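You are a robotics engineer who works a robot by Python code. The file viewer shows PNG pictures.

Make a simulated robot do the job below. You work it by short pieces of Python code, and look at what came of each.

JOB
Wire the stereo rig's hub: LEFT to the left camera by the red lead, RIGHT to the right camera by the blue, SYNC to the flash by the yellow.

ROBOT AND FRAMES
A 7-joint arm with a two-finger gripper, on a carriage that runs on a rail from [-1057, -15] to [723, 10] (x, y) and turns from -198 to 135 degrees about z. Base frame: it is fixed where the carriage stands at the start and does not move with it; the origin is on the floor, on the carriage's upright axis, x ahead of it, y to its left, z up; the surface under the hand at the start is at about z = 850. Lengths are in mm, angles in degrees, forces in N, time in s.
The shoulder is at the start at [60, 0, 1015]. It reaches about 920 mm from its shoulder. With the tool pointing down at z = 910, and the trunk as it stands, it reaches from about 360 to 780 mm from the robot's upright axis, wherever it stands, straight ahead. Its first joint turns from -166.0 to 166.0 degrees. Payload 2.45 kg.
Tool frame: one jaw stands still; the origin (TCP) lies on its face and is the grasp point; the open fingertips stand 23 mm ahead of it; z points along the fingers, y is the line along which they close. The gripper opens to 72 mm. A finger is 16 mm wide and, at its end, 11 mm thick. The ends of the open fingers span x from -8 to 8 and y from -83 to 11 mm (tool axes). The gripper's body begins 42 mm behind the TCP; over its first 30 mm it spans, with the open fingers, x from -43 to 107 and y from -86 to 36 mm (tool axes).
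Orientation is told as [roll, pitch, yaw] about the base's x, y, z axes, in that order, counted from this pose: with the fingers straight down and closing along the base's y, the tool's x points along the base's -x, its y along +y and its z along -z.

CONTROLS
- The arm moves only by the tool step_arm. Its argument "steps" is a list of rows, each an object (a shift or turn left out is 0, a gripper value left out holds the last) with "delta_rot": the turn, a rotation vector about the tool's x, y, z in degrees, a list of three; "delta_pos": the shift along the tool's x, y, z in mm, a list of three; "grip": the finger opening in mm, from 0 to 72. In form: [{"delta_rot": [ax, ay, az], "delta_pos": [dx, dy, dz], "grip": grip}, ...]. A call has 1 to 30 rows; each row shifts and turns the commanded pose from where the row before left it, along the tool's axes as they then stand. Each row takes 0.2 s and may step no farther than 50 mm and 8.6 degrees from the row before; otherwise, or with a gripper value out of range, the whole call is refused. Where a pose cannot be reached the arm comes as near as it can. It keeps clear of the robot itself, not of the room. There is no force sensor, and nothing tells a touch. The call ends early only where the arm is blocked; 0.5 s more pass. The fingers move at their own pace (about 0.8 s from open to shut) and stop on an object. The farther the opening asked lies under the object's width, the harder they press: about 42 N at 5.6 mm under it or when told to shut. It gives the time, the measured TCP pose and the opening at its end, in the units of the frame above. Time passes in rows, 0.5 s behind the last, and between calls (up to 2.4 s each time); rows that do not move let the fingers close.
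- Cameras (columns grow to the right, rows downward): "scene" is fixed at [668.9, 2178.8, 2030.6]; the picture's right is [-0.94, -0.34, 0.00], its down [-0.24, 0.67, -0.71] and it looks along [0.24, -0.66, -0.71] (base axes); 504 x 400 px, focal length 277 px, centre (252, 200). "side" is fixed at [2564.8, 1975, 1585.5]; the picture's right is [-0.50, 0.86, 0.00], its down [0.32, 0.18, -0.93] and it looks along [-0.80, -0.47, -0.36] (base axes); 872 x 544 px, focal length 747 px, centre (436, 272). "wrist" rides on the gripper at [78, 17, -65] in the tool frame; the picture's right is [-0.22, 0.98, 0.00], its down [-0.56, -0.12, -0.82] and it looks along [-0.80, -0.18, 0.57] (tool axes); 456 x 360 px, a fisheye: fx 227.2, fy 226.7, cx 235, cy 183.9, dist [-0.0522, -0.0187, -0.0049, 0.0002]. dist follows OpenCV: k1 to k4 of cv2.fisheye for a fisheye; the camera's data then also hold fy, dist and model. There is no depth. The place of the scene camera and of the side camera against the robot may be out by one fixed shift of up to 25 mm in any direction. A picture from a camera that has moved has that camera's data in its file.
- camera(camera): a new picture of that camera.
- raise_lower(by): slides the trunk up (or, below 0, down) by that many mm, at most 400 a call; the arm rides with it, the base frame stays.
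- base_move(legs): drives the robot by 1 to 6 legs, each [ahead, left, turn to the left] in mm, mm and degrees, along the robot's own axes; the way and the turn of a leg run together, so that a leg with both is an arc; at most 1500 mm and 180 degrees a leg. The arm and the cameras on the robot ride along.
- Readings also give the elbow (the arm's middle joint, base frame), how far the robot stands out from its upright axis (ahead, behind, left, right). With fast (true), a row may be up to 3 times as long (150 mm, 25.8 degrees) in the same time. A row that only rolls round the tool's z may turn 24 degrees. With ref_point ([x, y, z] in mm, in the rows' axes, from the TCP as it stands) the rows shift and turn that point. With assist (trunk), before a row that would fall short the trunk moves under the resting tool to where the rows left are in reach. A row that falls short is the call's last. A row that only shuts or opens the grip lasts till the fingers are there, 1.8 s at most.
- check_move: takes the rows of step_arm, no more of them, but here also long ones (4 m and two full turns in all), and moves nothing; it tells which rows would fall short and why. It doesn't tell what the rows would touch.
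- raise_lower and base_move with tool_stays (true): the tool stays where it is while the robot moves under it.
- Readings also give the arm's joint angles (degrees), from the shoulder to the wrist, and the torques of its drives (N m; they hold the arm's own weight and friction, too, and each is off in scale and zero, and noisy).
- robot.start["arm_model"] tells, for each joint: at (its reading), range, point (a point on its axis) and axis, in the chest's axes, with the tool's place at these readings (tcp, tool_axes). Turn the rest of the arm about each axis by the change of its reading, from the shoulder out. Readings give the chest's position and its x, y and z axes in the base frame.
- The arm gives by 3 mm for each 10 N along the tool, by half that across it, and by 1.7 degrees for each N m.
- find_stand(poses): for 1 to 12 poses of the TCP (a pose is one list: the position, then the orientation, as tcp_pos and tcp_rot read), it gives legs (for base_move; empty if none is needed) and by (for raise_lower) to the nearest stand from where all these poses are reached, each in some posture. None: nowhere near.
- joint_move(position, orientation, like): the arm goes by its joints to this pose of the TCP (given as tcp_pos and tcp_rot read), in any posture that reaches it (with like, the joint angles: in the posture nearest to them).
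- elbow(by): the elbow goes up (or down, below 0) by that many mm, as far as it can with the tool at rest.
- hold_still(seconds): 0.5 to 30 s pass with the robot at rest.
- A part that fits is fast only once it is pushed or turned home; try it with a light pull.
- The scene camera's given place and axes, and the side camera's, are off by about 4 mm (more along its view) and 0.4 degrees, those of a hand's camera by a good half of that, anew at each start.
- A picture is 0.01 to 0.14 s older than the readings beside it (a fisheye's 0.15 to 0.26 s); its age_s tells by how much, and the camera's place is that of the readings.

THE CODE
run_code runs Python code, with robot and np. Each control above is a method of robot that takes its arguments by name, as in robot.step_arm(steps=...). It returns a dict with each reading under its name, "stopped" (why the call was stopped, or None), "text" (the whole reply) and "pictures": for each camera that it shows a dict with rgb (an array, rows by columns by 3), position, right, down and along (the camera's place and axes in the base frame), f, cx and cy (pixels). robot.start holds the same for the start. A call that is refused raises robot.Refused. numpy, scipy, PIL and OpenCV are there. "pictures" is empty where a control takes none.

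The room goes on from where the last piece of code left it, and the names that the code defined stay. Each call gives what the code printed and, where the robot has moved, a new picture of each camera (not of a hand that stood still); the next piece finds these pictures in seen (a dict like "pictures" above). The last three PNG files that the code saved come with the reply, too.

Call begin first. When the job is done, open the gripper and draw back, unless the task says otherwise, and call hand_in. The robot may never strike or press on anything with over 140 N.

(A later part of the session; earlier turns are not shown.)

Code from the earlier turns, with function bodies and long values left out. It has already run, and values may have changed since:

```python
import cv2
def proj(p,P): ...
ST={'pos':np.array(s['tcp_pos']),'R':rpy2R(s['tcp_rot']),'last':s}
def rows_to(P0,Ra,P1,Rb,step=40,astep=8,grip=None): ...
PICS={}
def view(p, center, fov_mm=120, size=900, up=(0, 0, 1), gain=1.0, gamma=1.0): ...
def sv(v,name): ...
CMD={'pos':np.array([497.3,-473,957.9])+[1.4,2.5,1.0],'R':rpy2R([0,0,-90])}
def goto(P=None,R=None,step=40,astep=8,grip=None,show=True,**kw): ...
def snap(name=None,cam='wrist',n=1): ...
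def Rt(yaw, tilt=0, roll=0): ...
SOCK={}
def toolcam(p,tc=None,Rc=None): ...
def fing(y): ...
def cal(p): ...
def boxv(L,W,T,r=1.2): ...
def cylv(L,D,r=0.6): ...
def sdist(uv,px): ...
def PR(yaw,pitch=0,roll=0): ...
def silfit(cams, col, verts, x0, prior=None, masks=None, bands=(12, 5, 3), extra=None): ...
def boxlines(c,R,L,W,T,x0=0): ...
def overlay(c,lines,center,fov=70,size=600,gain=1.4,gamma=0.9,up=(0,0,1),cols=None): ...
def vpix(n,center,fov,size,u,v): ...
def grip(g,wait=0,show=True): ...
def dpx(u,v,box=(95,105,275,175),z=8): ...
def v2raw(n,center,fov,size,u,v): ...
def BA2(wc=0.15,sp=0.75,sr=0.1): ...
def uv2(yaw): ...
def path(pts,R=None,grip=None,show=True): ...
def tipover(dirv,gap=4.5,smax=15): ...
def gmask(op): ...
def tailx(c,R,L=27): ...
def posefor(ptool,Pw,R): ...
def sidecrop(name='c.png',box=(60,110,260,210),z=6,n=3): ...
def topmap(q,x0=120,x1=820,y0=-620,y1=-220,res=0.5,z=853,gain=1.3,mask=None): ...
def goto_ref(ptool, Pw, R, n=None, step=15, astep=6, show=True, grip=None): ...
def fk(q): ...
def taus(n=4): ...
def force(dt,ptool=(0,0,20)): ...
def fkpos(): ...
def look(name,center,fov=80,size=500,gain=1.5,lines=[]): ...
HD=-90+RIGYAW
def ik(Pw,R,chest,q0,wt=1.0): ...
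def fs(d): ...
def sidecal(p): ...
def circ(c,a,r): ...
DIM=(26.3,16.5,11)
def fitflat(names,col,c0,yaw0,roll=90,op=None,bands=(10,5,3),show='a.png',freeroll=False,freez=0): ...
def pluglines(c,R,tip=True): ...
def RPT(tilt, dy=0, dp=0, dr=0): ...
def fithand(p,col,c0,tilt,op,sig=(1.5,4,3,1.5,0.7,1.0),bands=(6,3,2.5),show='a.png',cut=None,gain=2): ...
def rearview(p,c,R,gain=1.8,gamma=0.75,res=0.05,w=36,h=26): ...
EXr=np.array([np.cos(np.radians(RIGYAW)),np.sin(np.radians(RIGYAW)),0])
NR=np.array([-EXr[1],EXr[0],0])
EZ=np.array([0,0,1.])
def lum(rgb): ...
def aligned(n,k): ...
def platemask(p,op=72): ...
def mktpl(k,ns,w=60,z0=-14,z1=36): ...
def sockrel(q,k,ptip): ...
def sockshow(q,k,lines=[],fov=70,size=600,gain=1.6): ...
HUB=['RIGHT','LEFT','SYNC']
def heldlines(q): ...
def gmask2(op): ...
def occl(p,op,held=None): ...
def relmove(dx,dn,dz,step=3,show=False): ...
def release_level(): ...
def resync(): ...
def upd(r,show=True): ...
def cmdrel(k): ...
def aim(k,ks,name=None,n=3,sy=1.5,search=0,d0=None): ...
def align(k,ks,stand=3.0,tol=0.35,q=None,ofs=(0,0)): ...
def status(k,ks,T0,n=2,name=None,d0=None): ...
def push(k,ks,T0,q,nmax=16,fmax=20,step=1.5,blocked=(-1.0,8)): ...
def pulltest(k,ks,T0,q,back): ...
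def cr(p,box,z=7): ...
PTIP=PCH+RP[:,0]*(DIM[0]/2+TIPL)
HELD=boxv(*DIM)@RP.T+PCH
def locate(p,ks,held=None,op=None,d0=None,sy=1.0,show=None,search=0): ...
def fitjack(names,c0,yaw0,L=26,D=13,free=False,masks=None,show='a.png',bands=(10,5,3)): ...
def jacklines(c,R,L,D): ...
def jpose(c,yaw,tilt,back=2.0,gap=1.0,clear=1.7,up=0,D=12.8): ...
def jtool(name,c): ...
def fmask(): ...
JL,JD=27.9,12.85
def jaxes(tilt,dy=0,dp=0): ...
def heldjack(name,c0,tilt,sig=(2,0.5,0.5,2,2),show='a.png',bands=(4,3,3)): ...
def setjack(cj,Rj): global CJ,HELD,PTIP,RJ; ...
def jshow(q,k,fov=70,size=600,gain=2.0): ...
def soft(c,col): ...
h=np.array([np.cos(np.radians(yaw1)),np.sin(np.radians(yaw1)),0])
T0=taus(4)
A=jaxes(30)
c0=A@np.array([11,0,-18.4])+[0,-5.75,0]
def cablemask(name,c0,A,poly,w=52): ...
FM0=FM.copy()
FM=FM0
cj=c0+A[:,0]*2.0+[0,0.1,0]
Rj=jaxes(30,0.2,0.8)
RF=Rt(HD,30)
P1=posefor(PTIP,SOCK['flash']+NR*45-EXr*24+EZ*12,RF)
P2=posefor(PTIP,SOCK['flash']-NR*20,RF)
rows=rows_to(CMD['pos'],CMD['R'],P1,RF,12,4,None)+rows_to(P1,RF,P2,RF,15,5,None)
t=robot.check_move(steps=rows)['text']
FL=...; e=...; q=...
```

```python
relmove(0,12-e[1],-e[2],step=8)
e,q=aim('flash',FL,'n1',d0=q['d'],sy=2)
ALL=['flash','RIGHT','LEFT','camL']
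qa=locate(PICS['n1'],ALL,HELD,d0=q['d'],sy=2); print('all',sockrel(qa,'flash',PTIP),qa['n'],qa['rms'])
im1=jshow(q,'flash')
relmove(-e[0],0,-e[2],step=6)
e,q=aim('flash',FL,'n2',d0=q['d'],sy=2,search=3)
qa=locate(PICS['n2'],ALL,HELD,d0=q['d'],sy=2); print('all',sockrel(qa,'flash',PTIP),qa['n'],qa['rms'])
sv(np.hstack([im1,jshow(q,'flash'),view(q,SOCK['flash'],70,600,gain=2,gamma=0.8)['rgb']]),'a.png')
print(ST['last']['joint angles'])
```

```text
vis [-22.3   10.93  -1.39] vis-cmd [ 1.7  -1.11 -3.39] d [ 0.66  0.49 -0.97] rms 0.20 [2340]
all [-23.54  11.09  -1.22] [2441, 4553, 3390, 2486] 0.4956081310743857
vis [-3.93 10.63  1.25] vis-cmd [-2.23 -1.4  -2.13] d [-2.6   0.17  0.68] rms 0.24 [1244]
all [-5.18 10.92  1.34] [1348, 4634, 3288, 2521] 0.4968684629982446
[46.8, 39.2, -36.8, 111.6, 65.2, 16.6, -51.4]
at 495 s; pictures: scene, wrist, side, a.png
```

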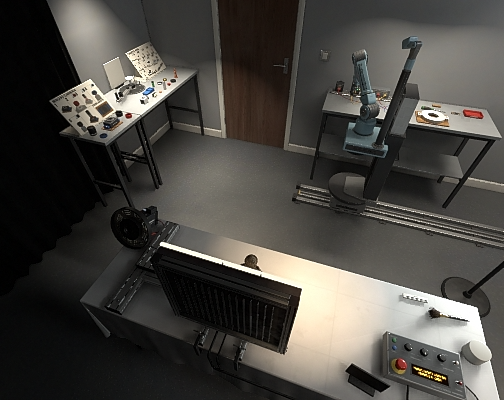

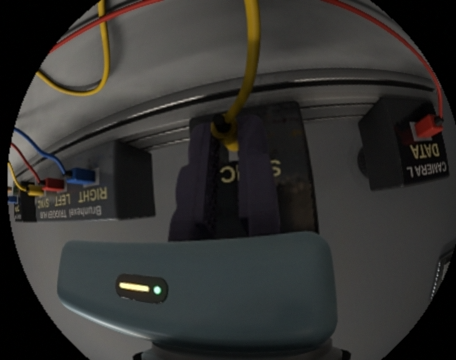

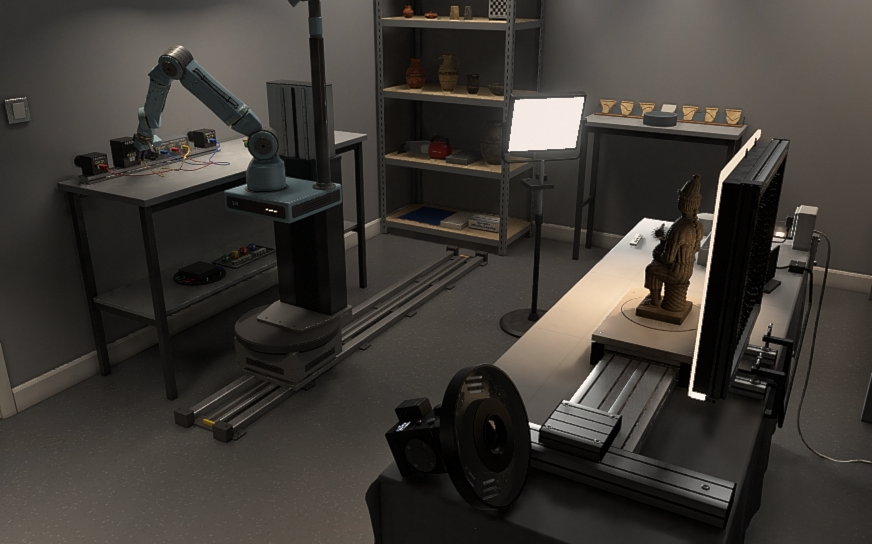

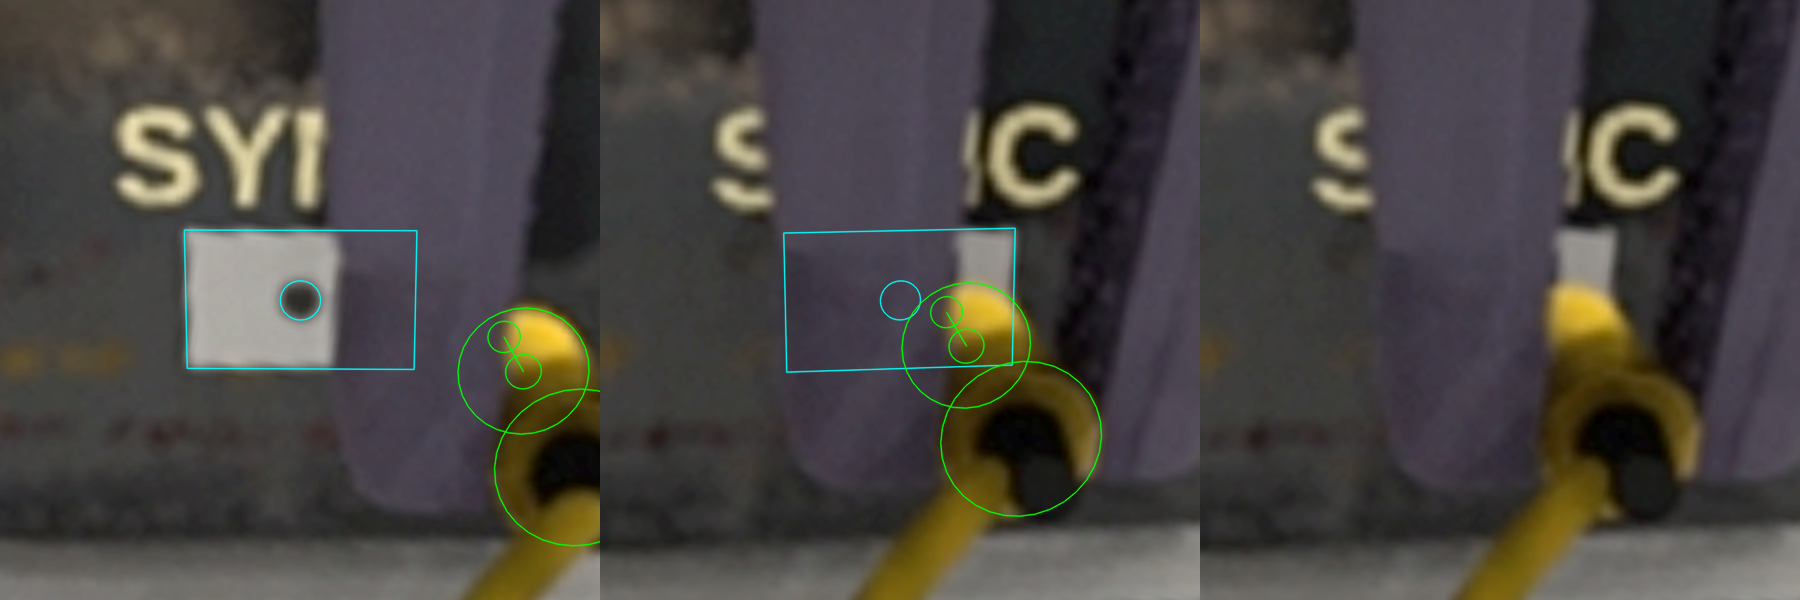

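```python
relmove(-e[0]*0.8,7-e[1],(-0.3-e[2])*0.8)
e,q=aim('flash',FL,d0=q['d'],sy=2,search=3)
e,q=align('flash',FL,4.0,q=q,ofs=(0,-0.3))
sv(np.hstack([jshow(q,'flash'),view(q,SOCK['flash'],70,600,gain=2,gamma=0.8)['rgb']]),'a.png')
sidecrop('c.png',box=(100,120,180,180),z=12)
```

```text
vis [1.5  7.07 0.64] vis-cmd [ 0.06 -1.34 -1.5 ] d [-0.95  0.53 -0.54] rms 0.21 [683]
vis [1.56 7.41 0.69] vis-cmd [ 0.12 -0.99 -1.45] d [-0.89  0.87 -0.49] rms 0.21 [671]
vis [1.03 4.91 0.11] vis-cmd [ 1.   -0.09 -1.15] d [-0.44  0.75 -0.1 ] rms 0.21 [708]
vis [ 1.82  3.5  -0.06] vis-cmd [ 2.72 -0.59 -0.95] d [2.02 0.6  1.78] rms 0.21 [638]
vis [-0.39  3.19 -1.14] vis-cmd [ 2.15 -1.4  -1.81] d [ 1.84  0.46 -0.67] rms 0.21 [855]
vis [-0.98  3.76 -1.33] vis-cmd [ 1.21 -1.64 -2.75] d [ 1.25  1.12 -0.91] rms 0.20 [899]
at 498 s; pictures: scene, wrist, side, a.png, c.png
```

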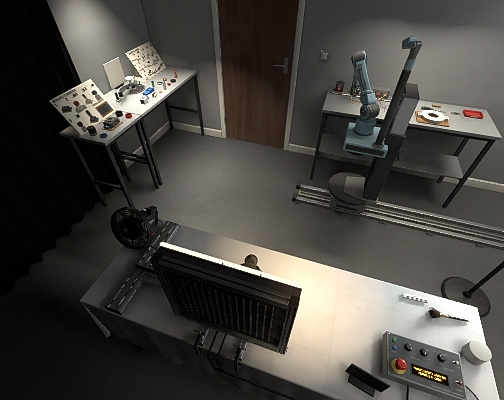

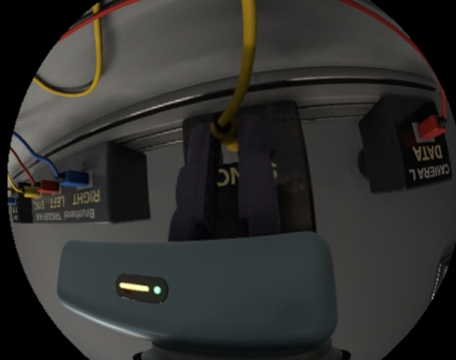

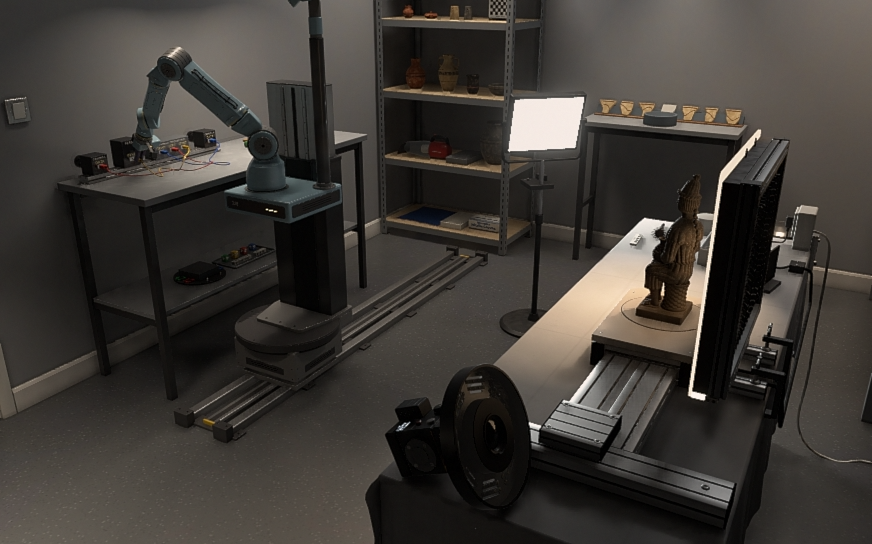

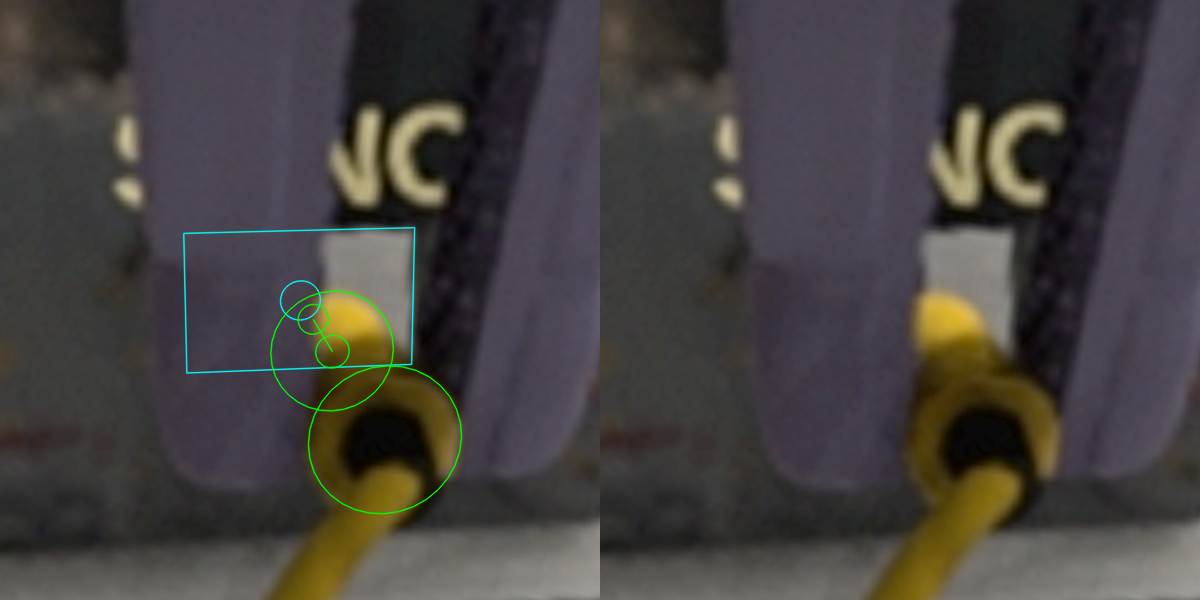

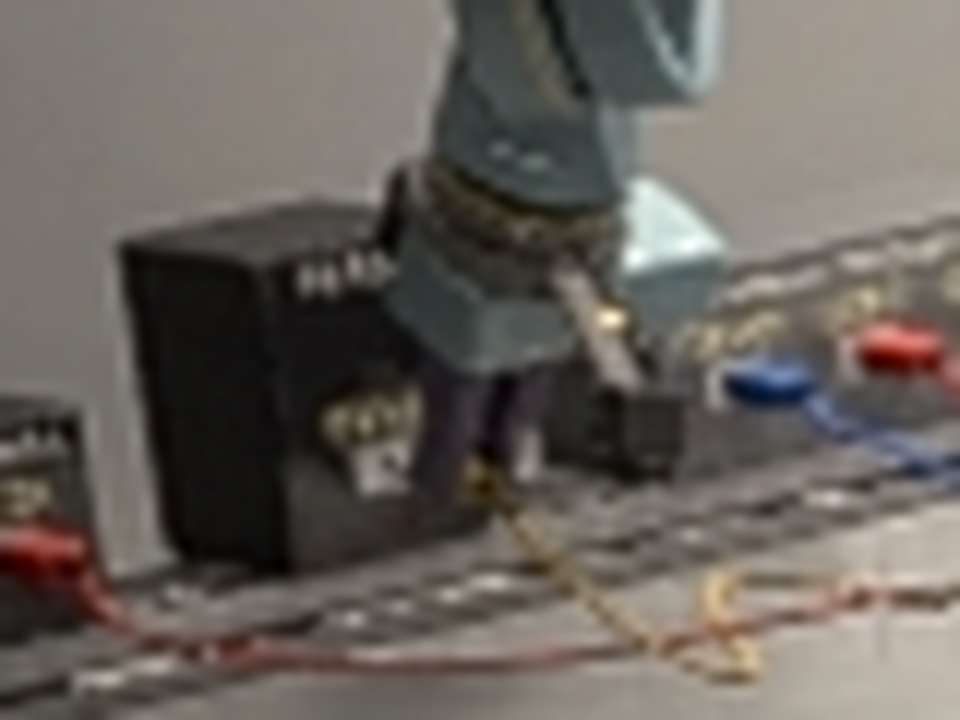

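```python
T0=taus(4)
e,F,q=status('flash',FL,T0,d0=q['d'])
for i in range(7):
    relmove(np.clip(-e[0]*0.6,-0.8,0.8),-1.0,np.clip((-0.3-e[2])*0.6,-0.8,0.8))
    e,F,q=status('flash',FL,T0,d0=q['d'])
    if F[1]>3.5 or e[1]<-2.5: break
sv(np.hstack([jshow(q,'flash'),view(q,SOCK['flash'],70,600,gain=2,gamma=0.8)['rgb']]),'a.png')
```

```text
cmd [-1.31  5.64  2.35] vis [ 0.06  4.95 -0.09] F [-0.25 -0.4   0.03] rms 0.23
cmd [-1.34  4.64  2.22] vis [ 0.14  4.21 -0.07] F [-0.02 -0.44 -0.21] rms 0.22
cmd [-1.43  3.64  2.08] vis [-0.37  3.1   0.64] F [ 0.11 -1.19 -0.77] rms 0.23
cmd [-1.21  2.64  1.52] vis [ 0.04  2.65 -0.32] F [-0.3  -1.29 -0.72] rms 0.21
cmd [-1.23  1.64  1.53] vis [-0.89 -0.01 -0.62] F [ 0.07 -0.92 -1.01] rms 0.22
cmd [-0.7   0.64  1.73] vis [ 0.63 -0.02  0.27] F [-0.65 -0.44 -1.02] rms 0.24
cmd [-1.08 -0.36  1.39] vis [ 0.15 -1.15  0.56] F [ 0.42 -0.84 -0.43] rms 0.25
cmd [-1.17 -1.36  0.87] vis [ 0.03 -2.33  0.46] F [1.21 1.55 1.36] rms 0.27
at 508 s; pictures: scene, wrist, side, a.png
```

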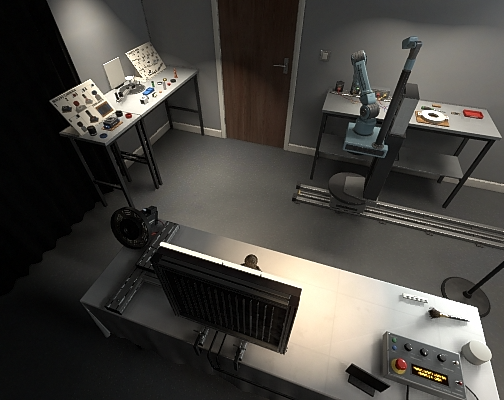

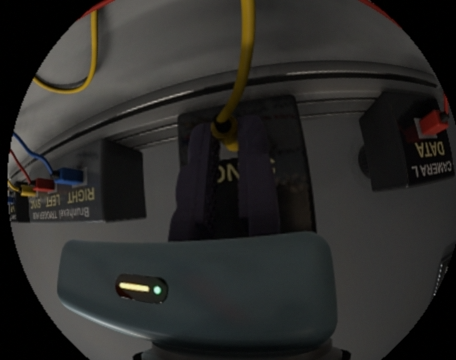

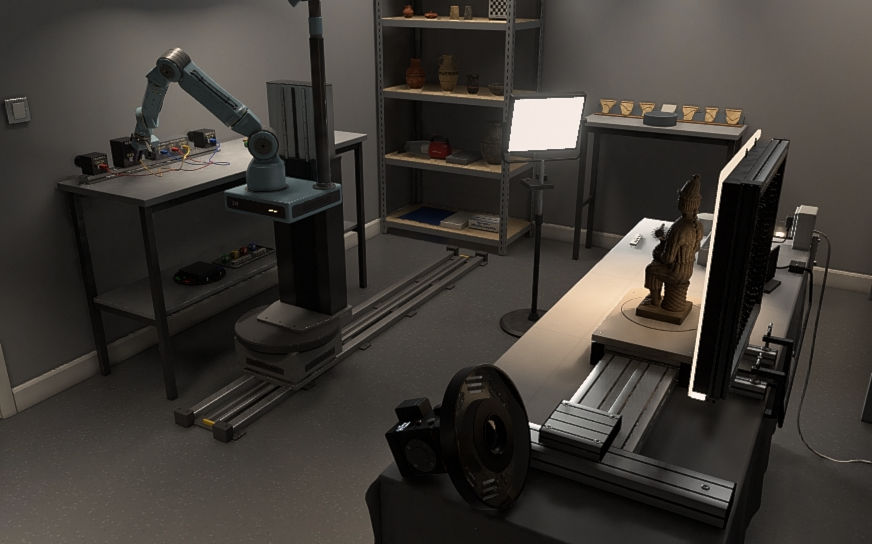

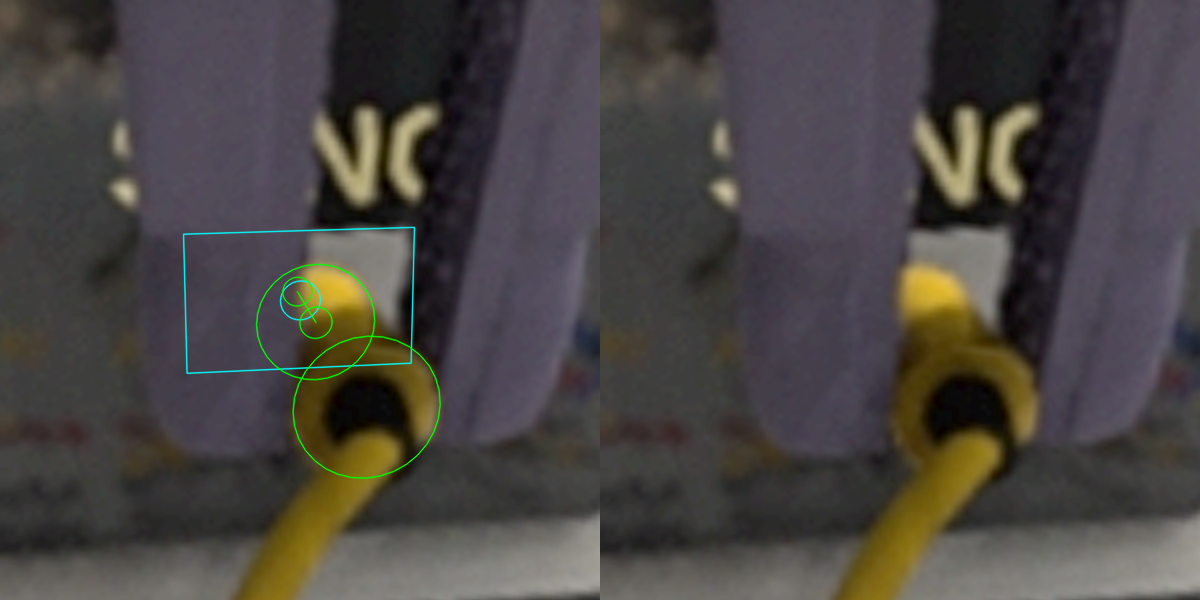

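```python
relmove(0.2,0,0.6)
e,F,q=push('flash',FL,T0,q,nmax=15,fmax=18,step=1.5,blocked=(-5,7))
sv(np.hstack([jshow(q,'flash'),view(q,SOCK['flash'],70,600,gain=2,gamma=0.8)['rgb']]),'a.png')
sidecrop('c.png',box=(100,120,180,180),z=12)
```

```text
cmd [-0.97 -2.86  1.47] vis [ 0.1  -3.35  0.51] F [0.73 3.39 1.96] rms 0.27
cmd [-0.97 -4.36  1.47] vis [ 0.15 -4.9   0.57] F [0.58 2.7  1.49] rms 0.27
cmd [-0.97 -5.86  1.47] vis [ 0.13 -6.16  0.51] F [0.77 3.42 1.24] rms 0.26
cmd [-0.97 -7.36  1.47] vis [ 0.12 -6.64  0.49] F [0.71 4.88 1.65] rms 0.28
cmd [-0.97 -8.86  1.47] vis [ 0.07 -7.63  0.46] F [0.82 5.91 0.97] rms 0.28
cmd [ -0.97 -10.36   1.47] vis [ 0.07 -8.    0.58] F [2.16 8.19 1.22] rms 0.29
cmd [ -0.97 -11.86   1.47] vis [  0.09 -10.62   0.43] F [1.33 7.75 2.17] rms 0.31
cmd [ -0.97 -13.36   1.47] vis [  0.11 -12.11   0.47] F [1.7  7.91 2.47] rms 0.31
cmd [ -0.97 -14.86   1.47] vis [  0.2  -12.13   0.49] F [0.53 7.86 0.86] rms 0.30
cmd [ -0.97 -16.36   1.47] vis [  0.14 -12.55   0.43] F [ 1.36 11.57  2.47] rms 0.31
cmd [ -0.97 -17.86   1.47] vis [  0.21 -12.47   0.28] F [ 1.3  17.59  3.36] rms 0.33
cmd [ -0.97 -19.36   1.47] vis [  0.19 -12.57   0.1 ] F [ 0.62 20.44  4.23] rms 0.35
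at 520 s; pictures: scene, wrist, side, a.png, c.png
```

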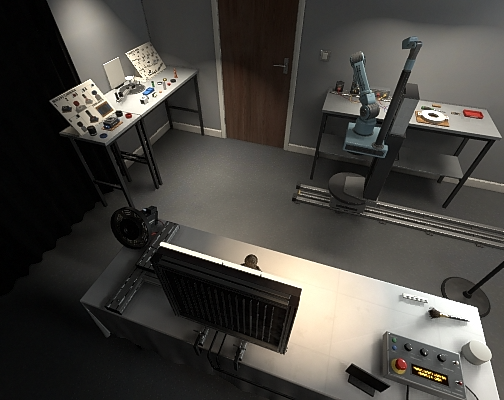

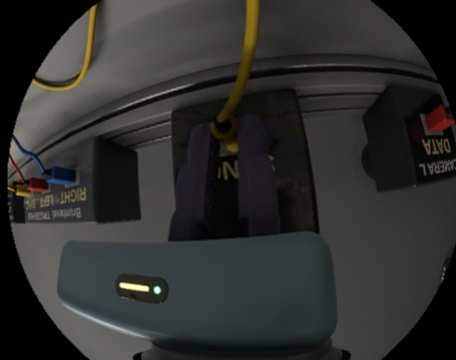

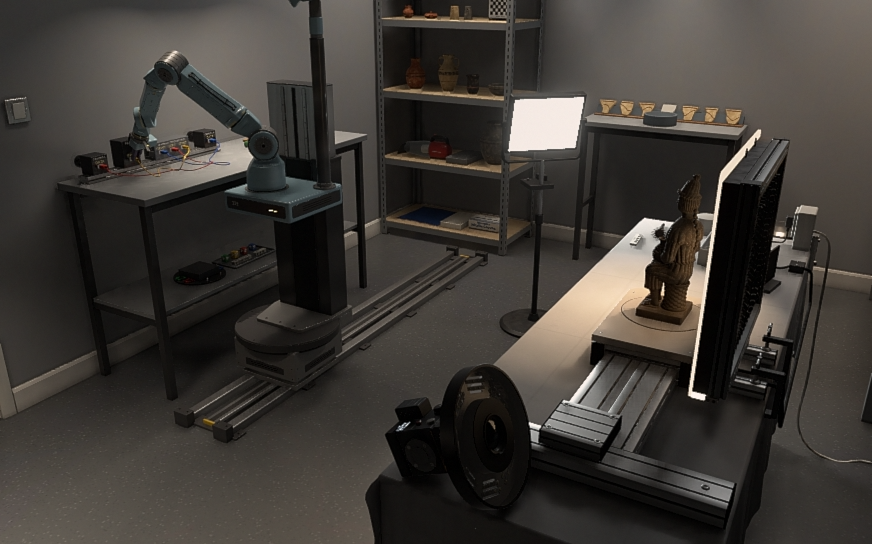

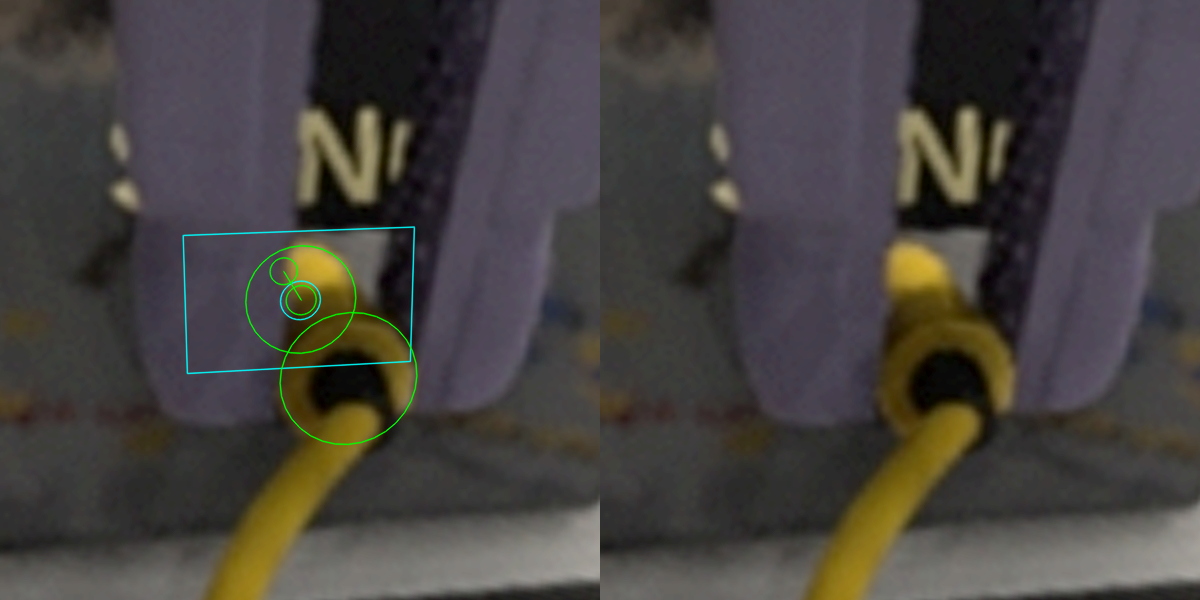

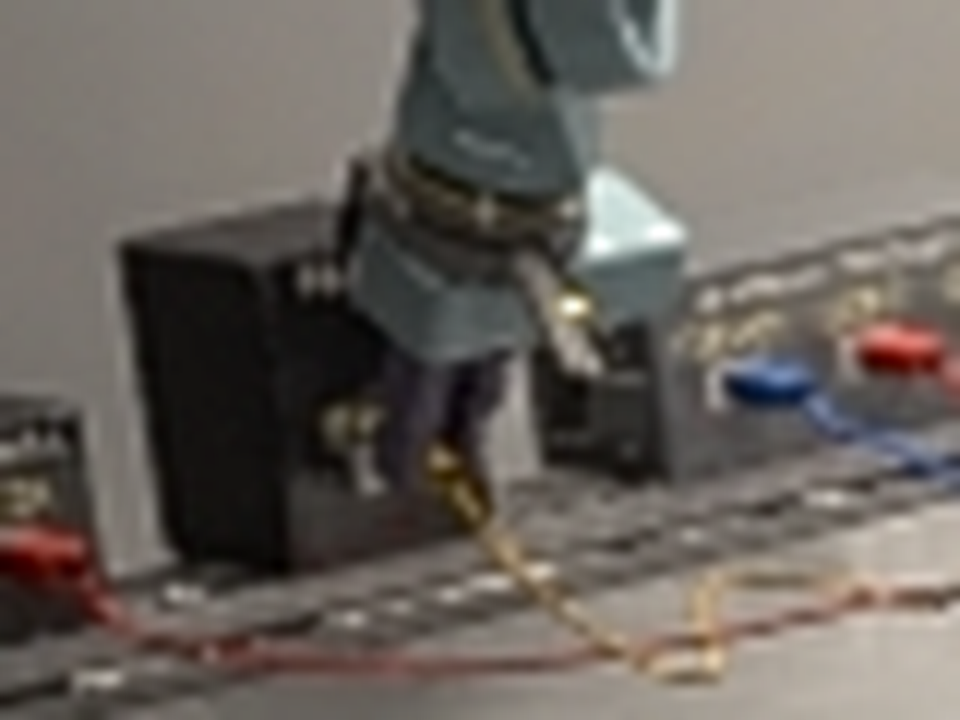

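```python
relmove(0,0,0.3)
q=pulltest('flash',FL,T0,q,back=7)
```

```text
cmd [ -0.97 -12.36   1.77] vis [  0.19 -12.47   0.07] F [ 1.6   2.65 -0.3 ] rms 0.31
cmd [ -0.97 -11.36   1.77] vis [  0.2  -12.33   0.12] F [ 0.53 -1.56  0.02] rms 0.30
cmd [ -0.97 -10.36   1.77] vis [  0.16 -12.77   0.14] F [ 0.59 -3.53  1.08] rms 0.30
cmd [ -0.97 -16.36   1.77] vis [  0.28 -12.24   0.16] F [-1.31 11.54  2.3 ] rms 0.31
cmd [ -0.97 -12.56   1.77] vis [  0.19 -12.62   0.04] F [0.75 4.59 2.31] rms 0.30
at 527 s; pictures: scene, wrist, side
```

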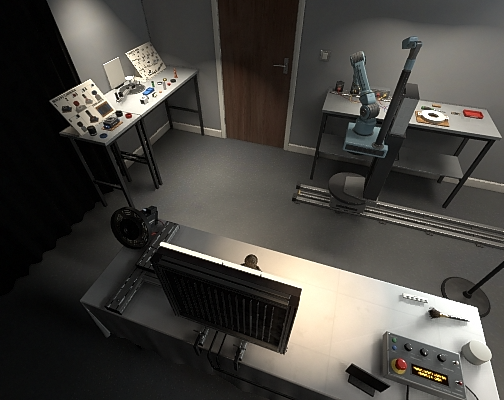

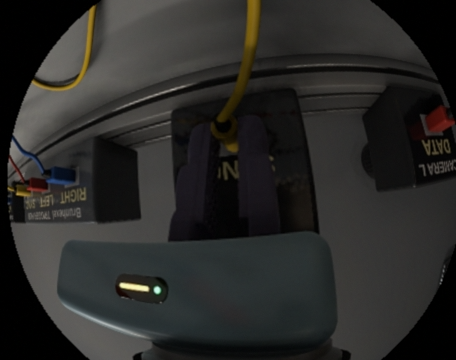

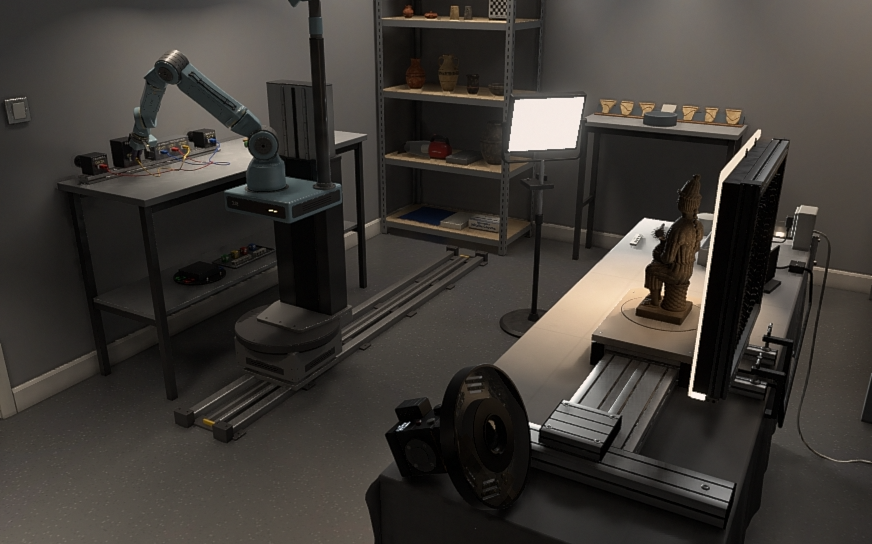

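```python
grip(30,1)
relmove(3,0,0)
goto(CMD['pos']-CMD['R'][:,2]*30,step=8,show=False)
goto(CMD['pos']+NR*25+EZ*25,step=12,show=False)
RV=Rt(HD,0)
goto([650,-535,985],RV,step=12,astep=5,grip=60)
p=snap('v0',n=4)
def seated(k):
    C=SOCK[k]; R_=np.stack([-NR,np.cross(EZ,-NR),EZ],1)
    if k in('flash','SYNC'): return jacklines(C+NR*JL/2,R_,JL,JD)[:2]
    return pluglines(C+NR*DIM[0]/2,R_)
print(DIM)
ims=[]
for k in('camL','flash'):
    q=locate(p,[k],None,search=4.5,sy=2); print(k,q['d'],q['rms'],q['n'])
    ims.append(np.vstack([overlay(q,seated(k),SOCK[k]+NR*10,75,500,gain=2,gamma=0.8),view(q,SOCK[k]+NR*10,75,500,gain=2,gamma=0.8)['rgb']]))
sv(np.hstack(ims),'a.png'); sidecrop('c.png')
```

```text
t 527.8 pos [597.4, -565.5, 928.8] rot [0.2, -29.9, -89.4] open 30.5 stop None  q [47.4, 42.6, -38.7, 106.3, 61.0, 20.9, -48.3]
t 532.1 pos [649.2, -538.6, 983.0] rot [0.1, 0.2, -89.8] open 59.4 stop None  q [42.3, 48.0, -50.0, 84.6, 16.8, 77.7, -31.8]
  err [-0.8 -3.6 -2. ] [ 0.2  -0.1  -0.52]
(26.3, 16.5, 11)
camL [-2.31 -1.79 -0.25] 0.25571672385190836 [2519]
flash [-3.39 -1.46  0.26] 0.26215362129468167 [3469]
at 532 s; pictures: scene, wrist, side, a.png, c.png
```

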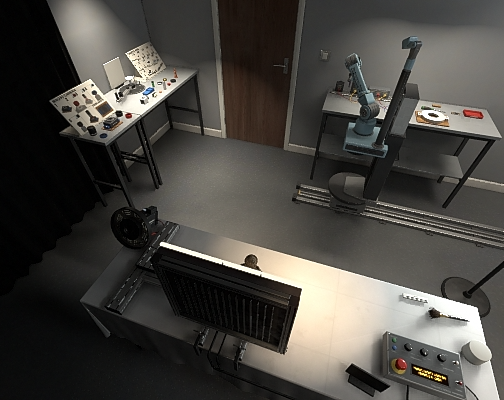

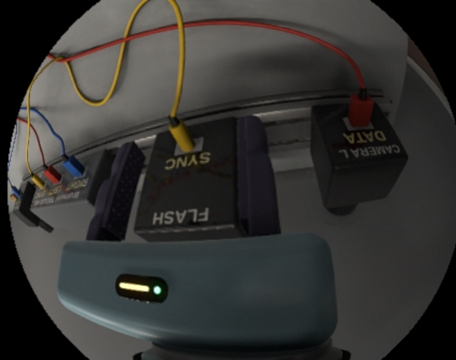

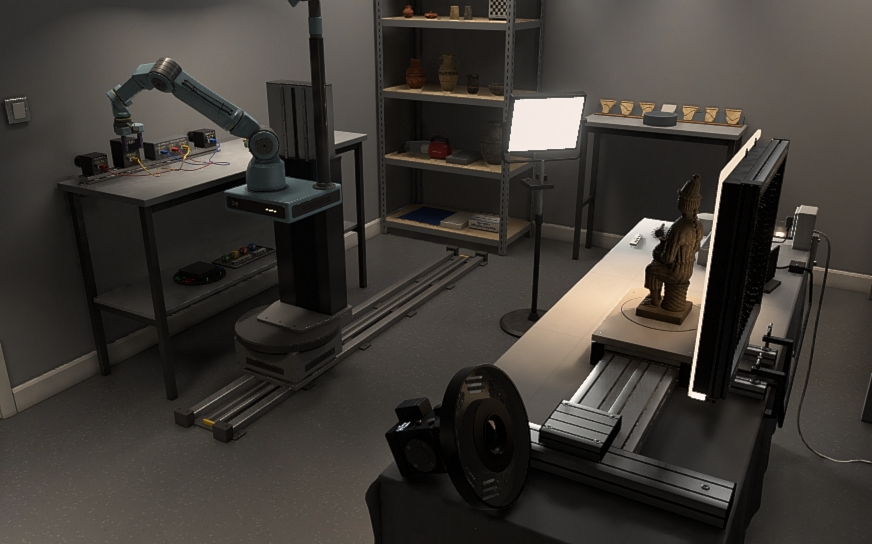

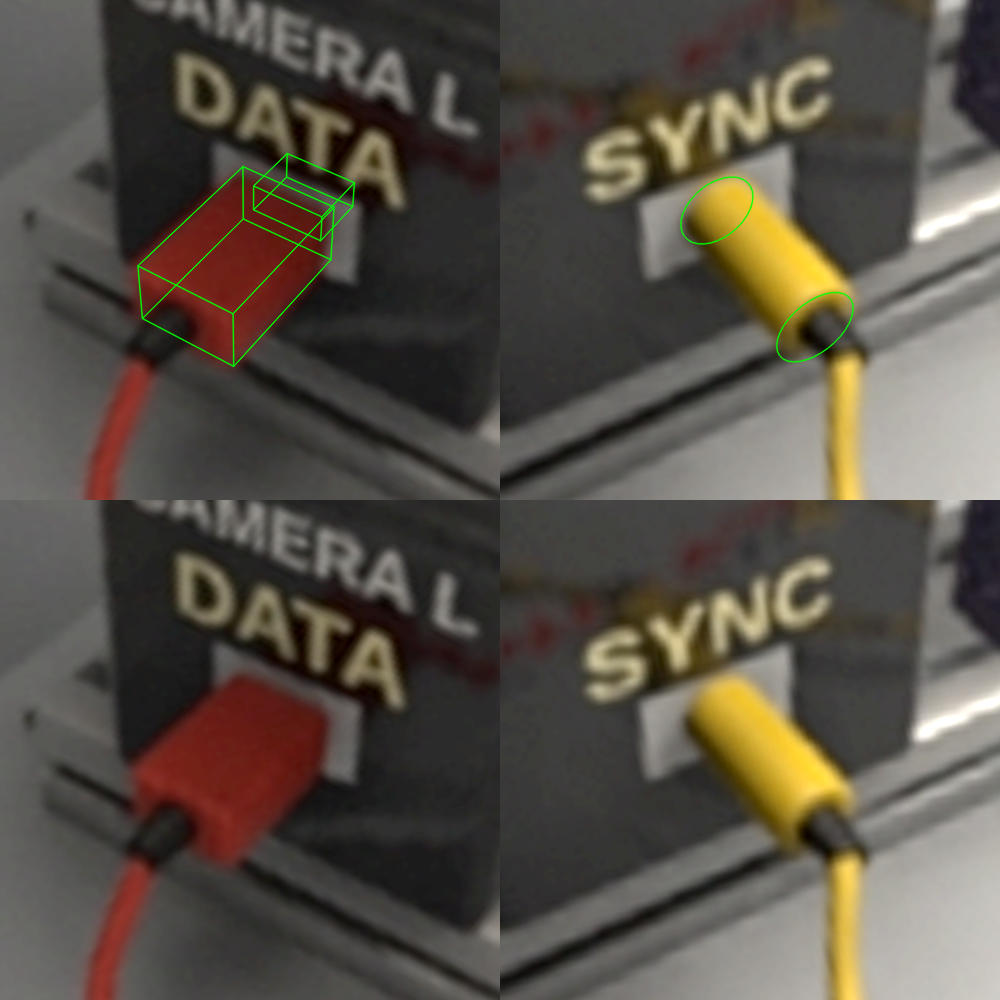

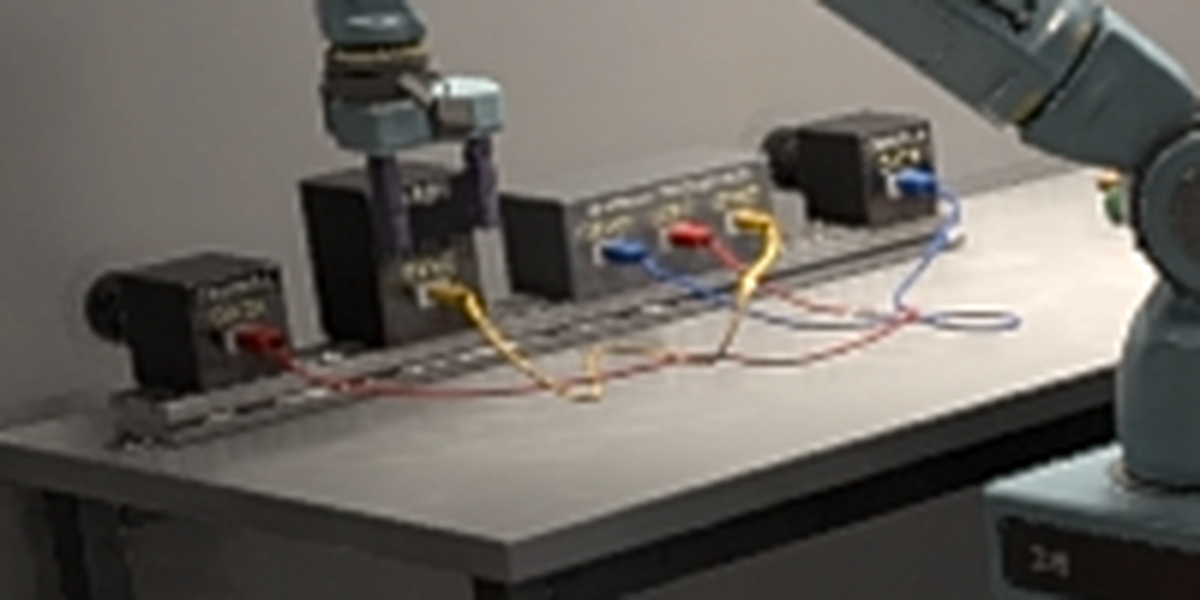

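```python
goto([640,-510,1000],step=20,show=False)
goto([470,-525,1000],step=25,show=False)
goto([345,-535,990],step=20,grip=72,show=False); grip(72,1,show=False)
pa=snap('v1',n=4)
goto([258,-535,990],step=20)
pb=snap('v2',n=4)
ims=[]
for k,p in(('RIGHT',pa),('LEFT',pb),('SYNC',pb),('camR',pb)):
    q=locate(p,HUB if k in HUB else [k],None,search=4.5,sy=2); print(k,q['d'],q['rms'],q['n'])
    ims.append(np.vstack([overlay(q,seated(k),SOCK[k]+NR*10,75,450,gain=1.7,gamma=0.8),view(q,SOCK[k]+NR*10,75,450,gain=1.7,gamma=0.8)['rgb']]))
sv(np.hstack(ims),'a.png')
```

```text
t 538.8 pos [256.5, -538.4, 986.7] rot [0.2, 0.1, -89.4] open 72.0 stop None  q [84.0, 47.2, -46.6, 82.7, 13.9, 77.8, -69.2]
  err [-1.5 -3.4 -3.3] [ 0.1  -0.2  -0.12]
RIGHT [ 0.29  1.2  -0.12] 0.31128624341452926 [4433, 3606, 3012]
LEFT [ 2.84  0.14 -0.88] 0.338020235203403 [4197, 4042, 4803]
SYNC [ 2.84  0.14 -0.88] 0.338020235203403 [4197, 4042, 4803]
camR [ 2.86  1.3  -0.2 ] 0.4053598185701085 [3167]
at 539 s; pictures: scene, wrist, side, a.png
```

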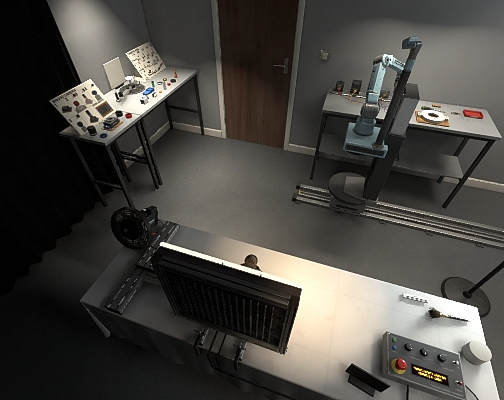

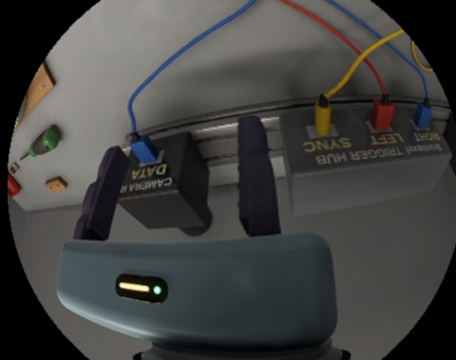

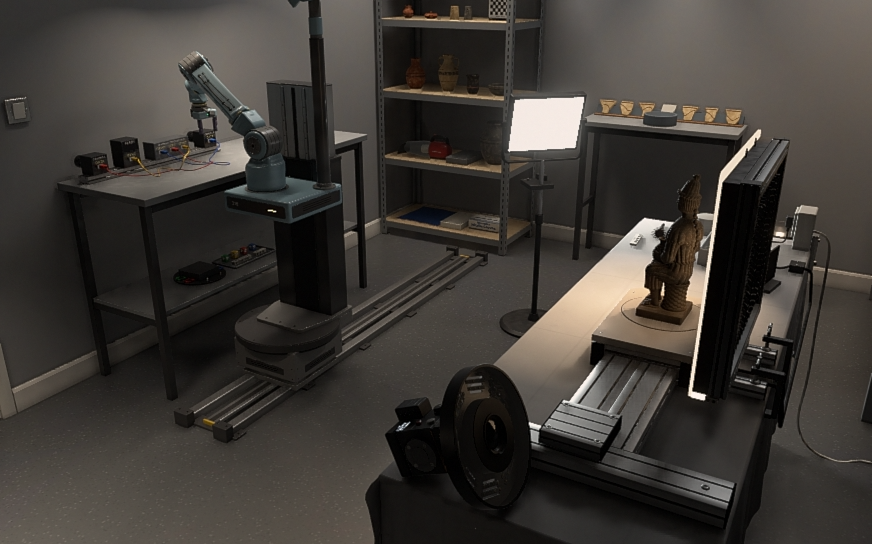

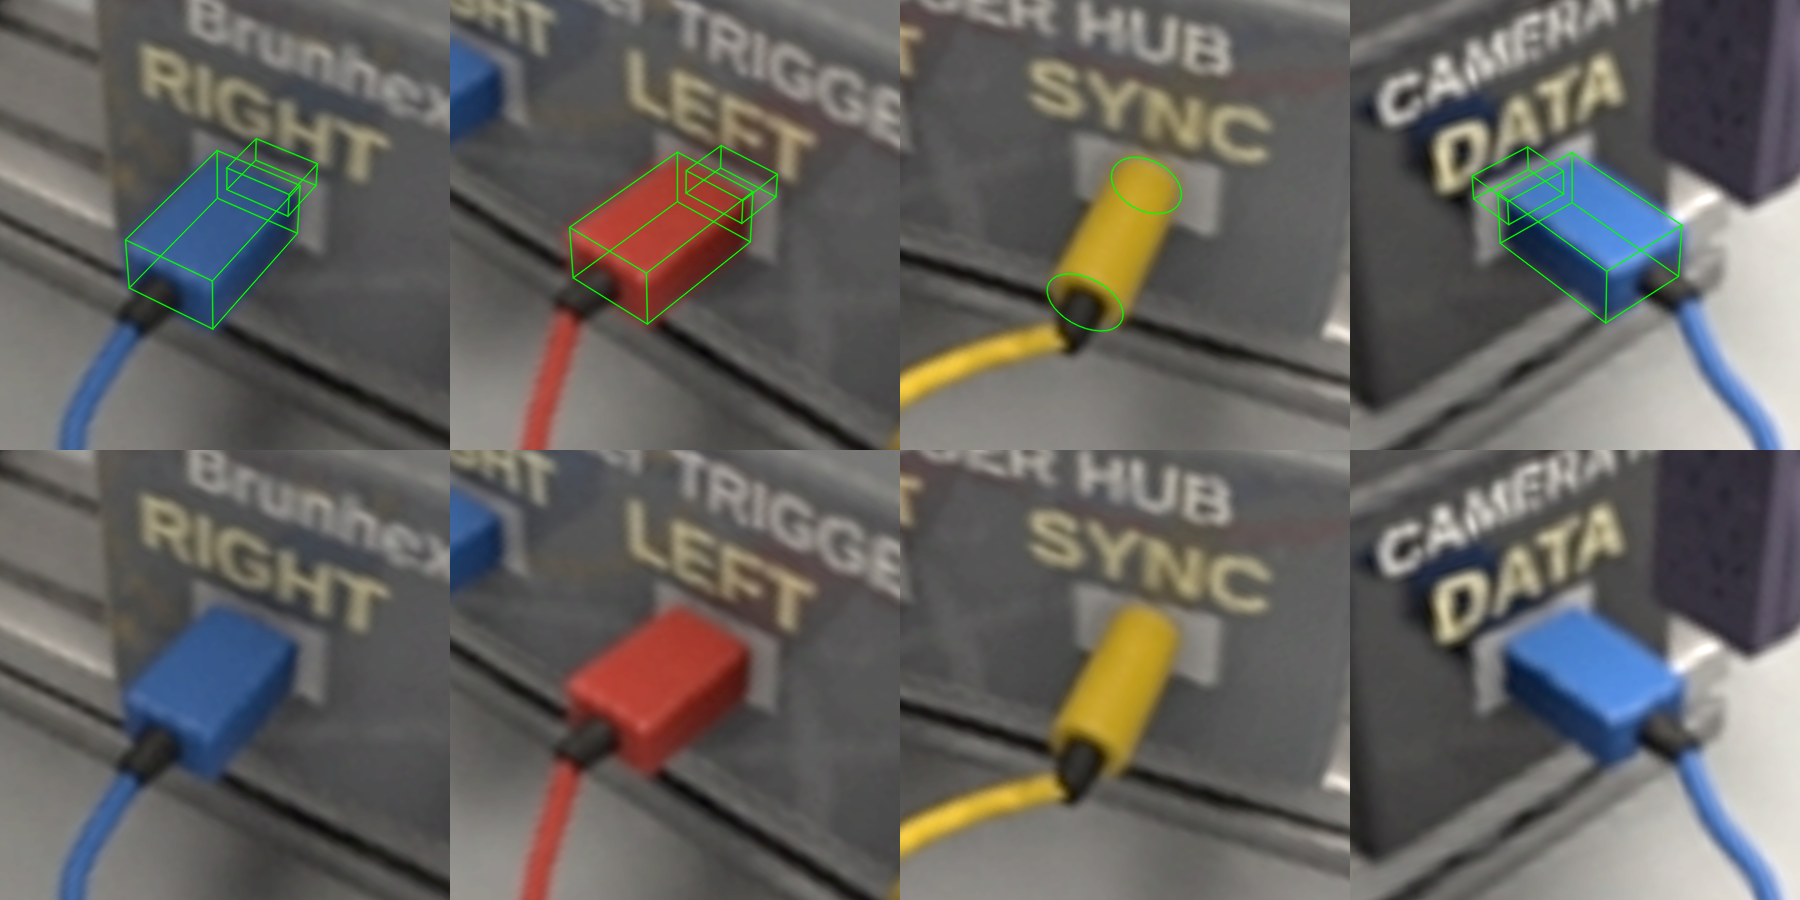

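```python
goto([300,-490,1060],step=25,show=False)
goto([450,-400,1130],step=25)
upd(robot.hold_still(seconds=3),False)
p=snap('fin',n=3)
q=cal(p); sv(view(q,[450,-520,880],800,(1400,700),gain=1.5,gamma=0.85)['rgb'],'a.png'); sidecrop('c.png')
```

```text
t 542.0 pos [449.6, -404.9, 1126.8] rot [0.1, 0.1, -89.5] open 72.0 stop None  q [40.9, 15.7, -61.8, 106.4, -7.3, 79.1, -41.0]
  err [-0.4 -4.9 -3.2] [ 0.1  -0.1  -0.22]
at 545 s; pictures: scene, wrist, side, a.png, c.png
```

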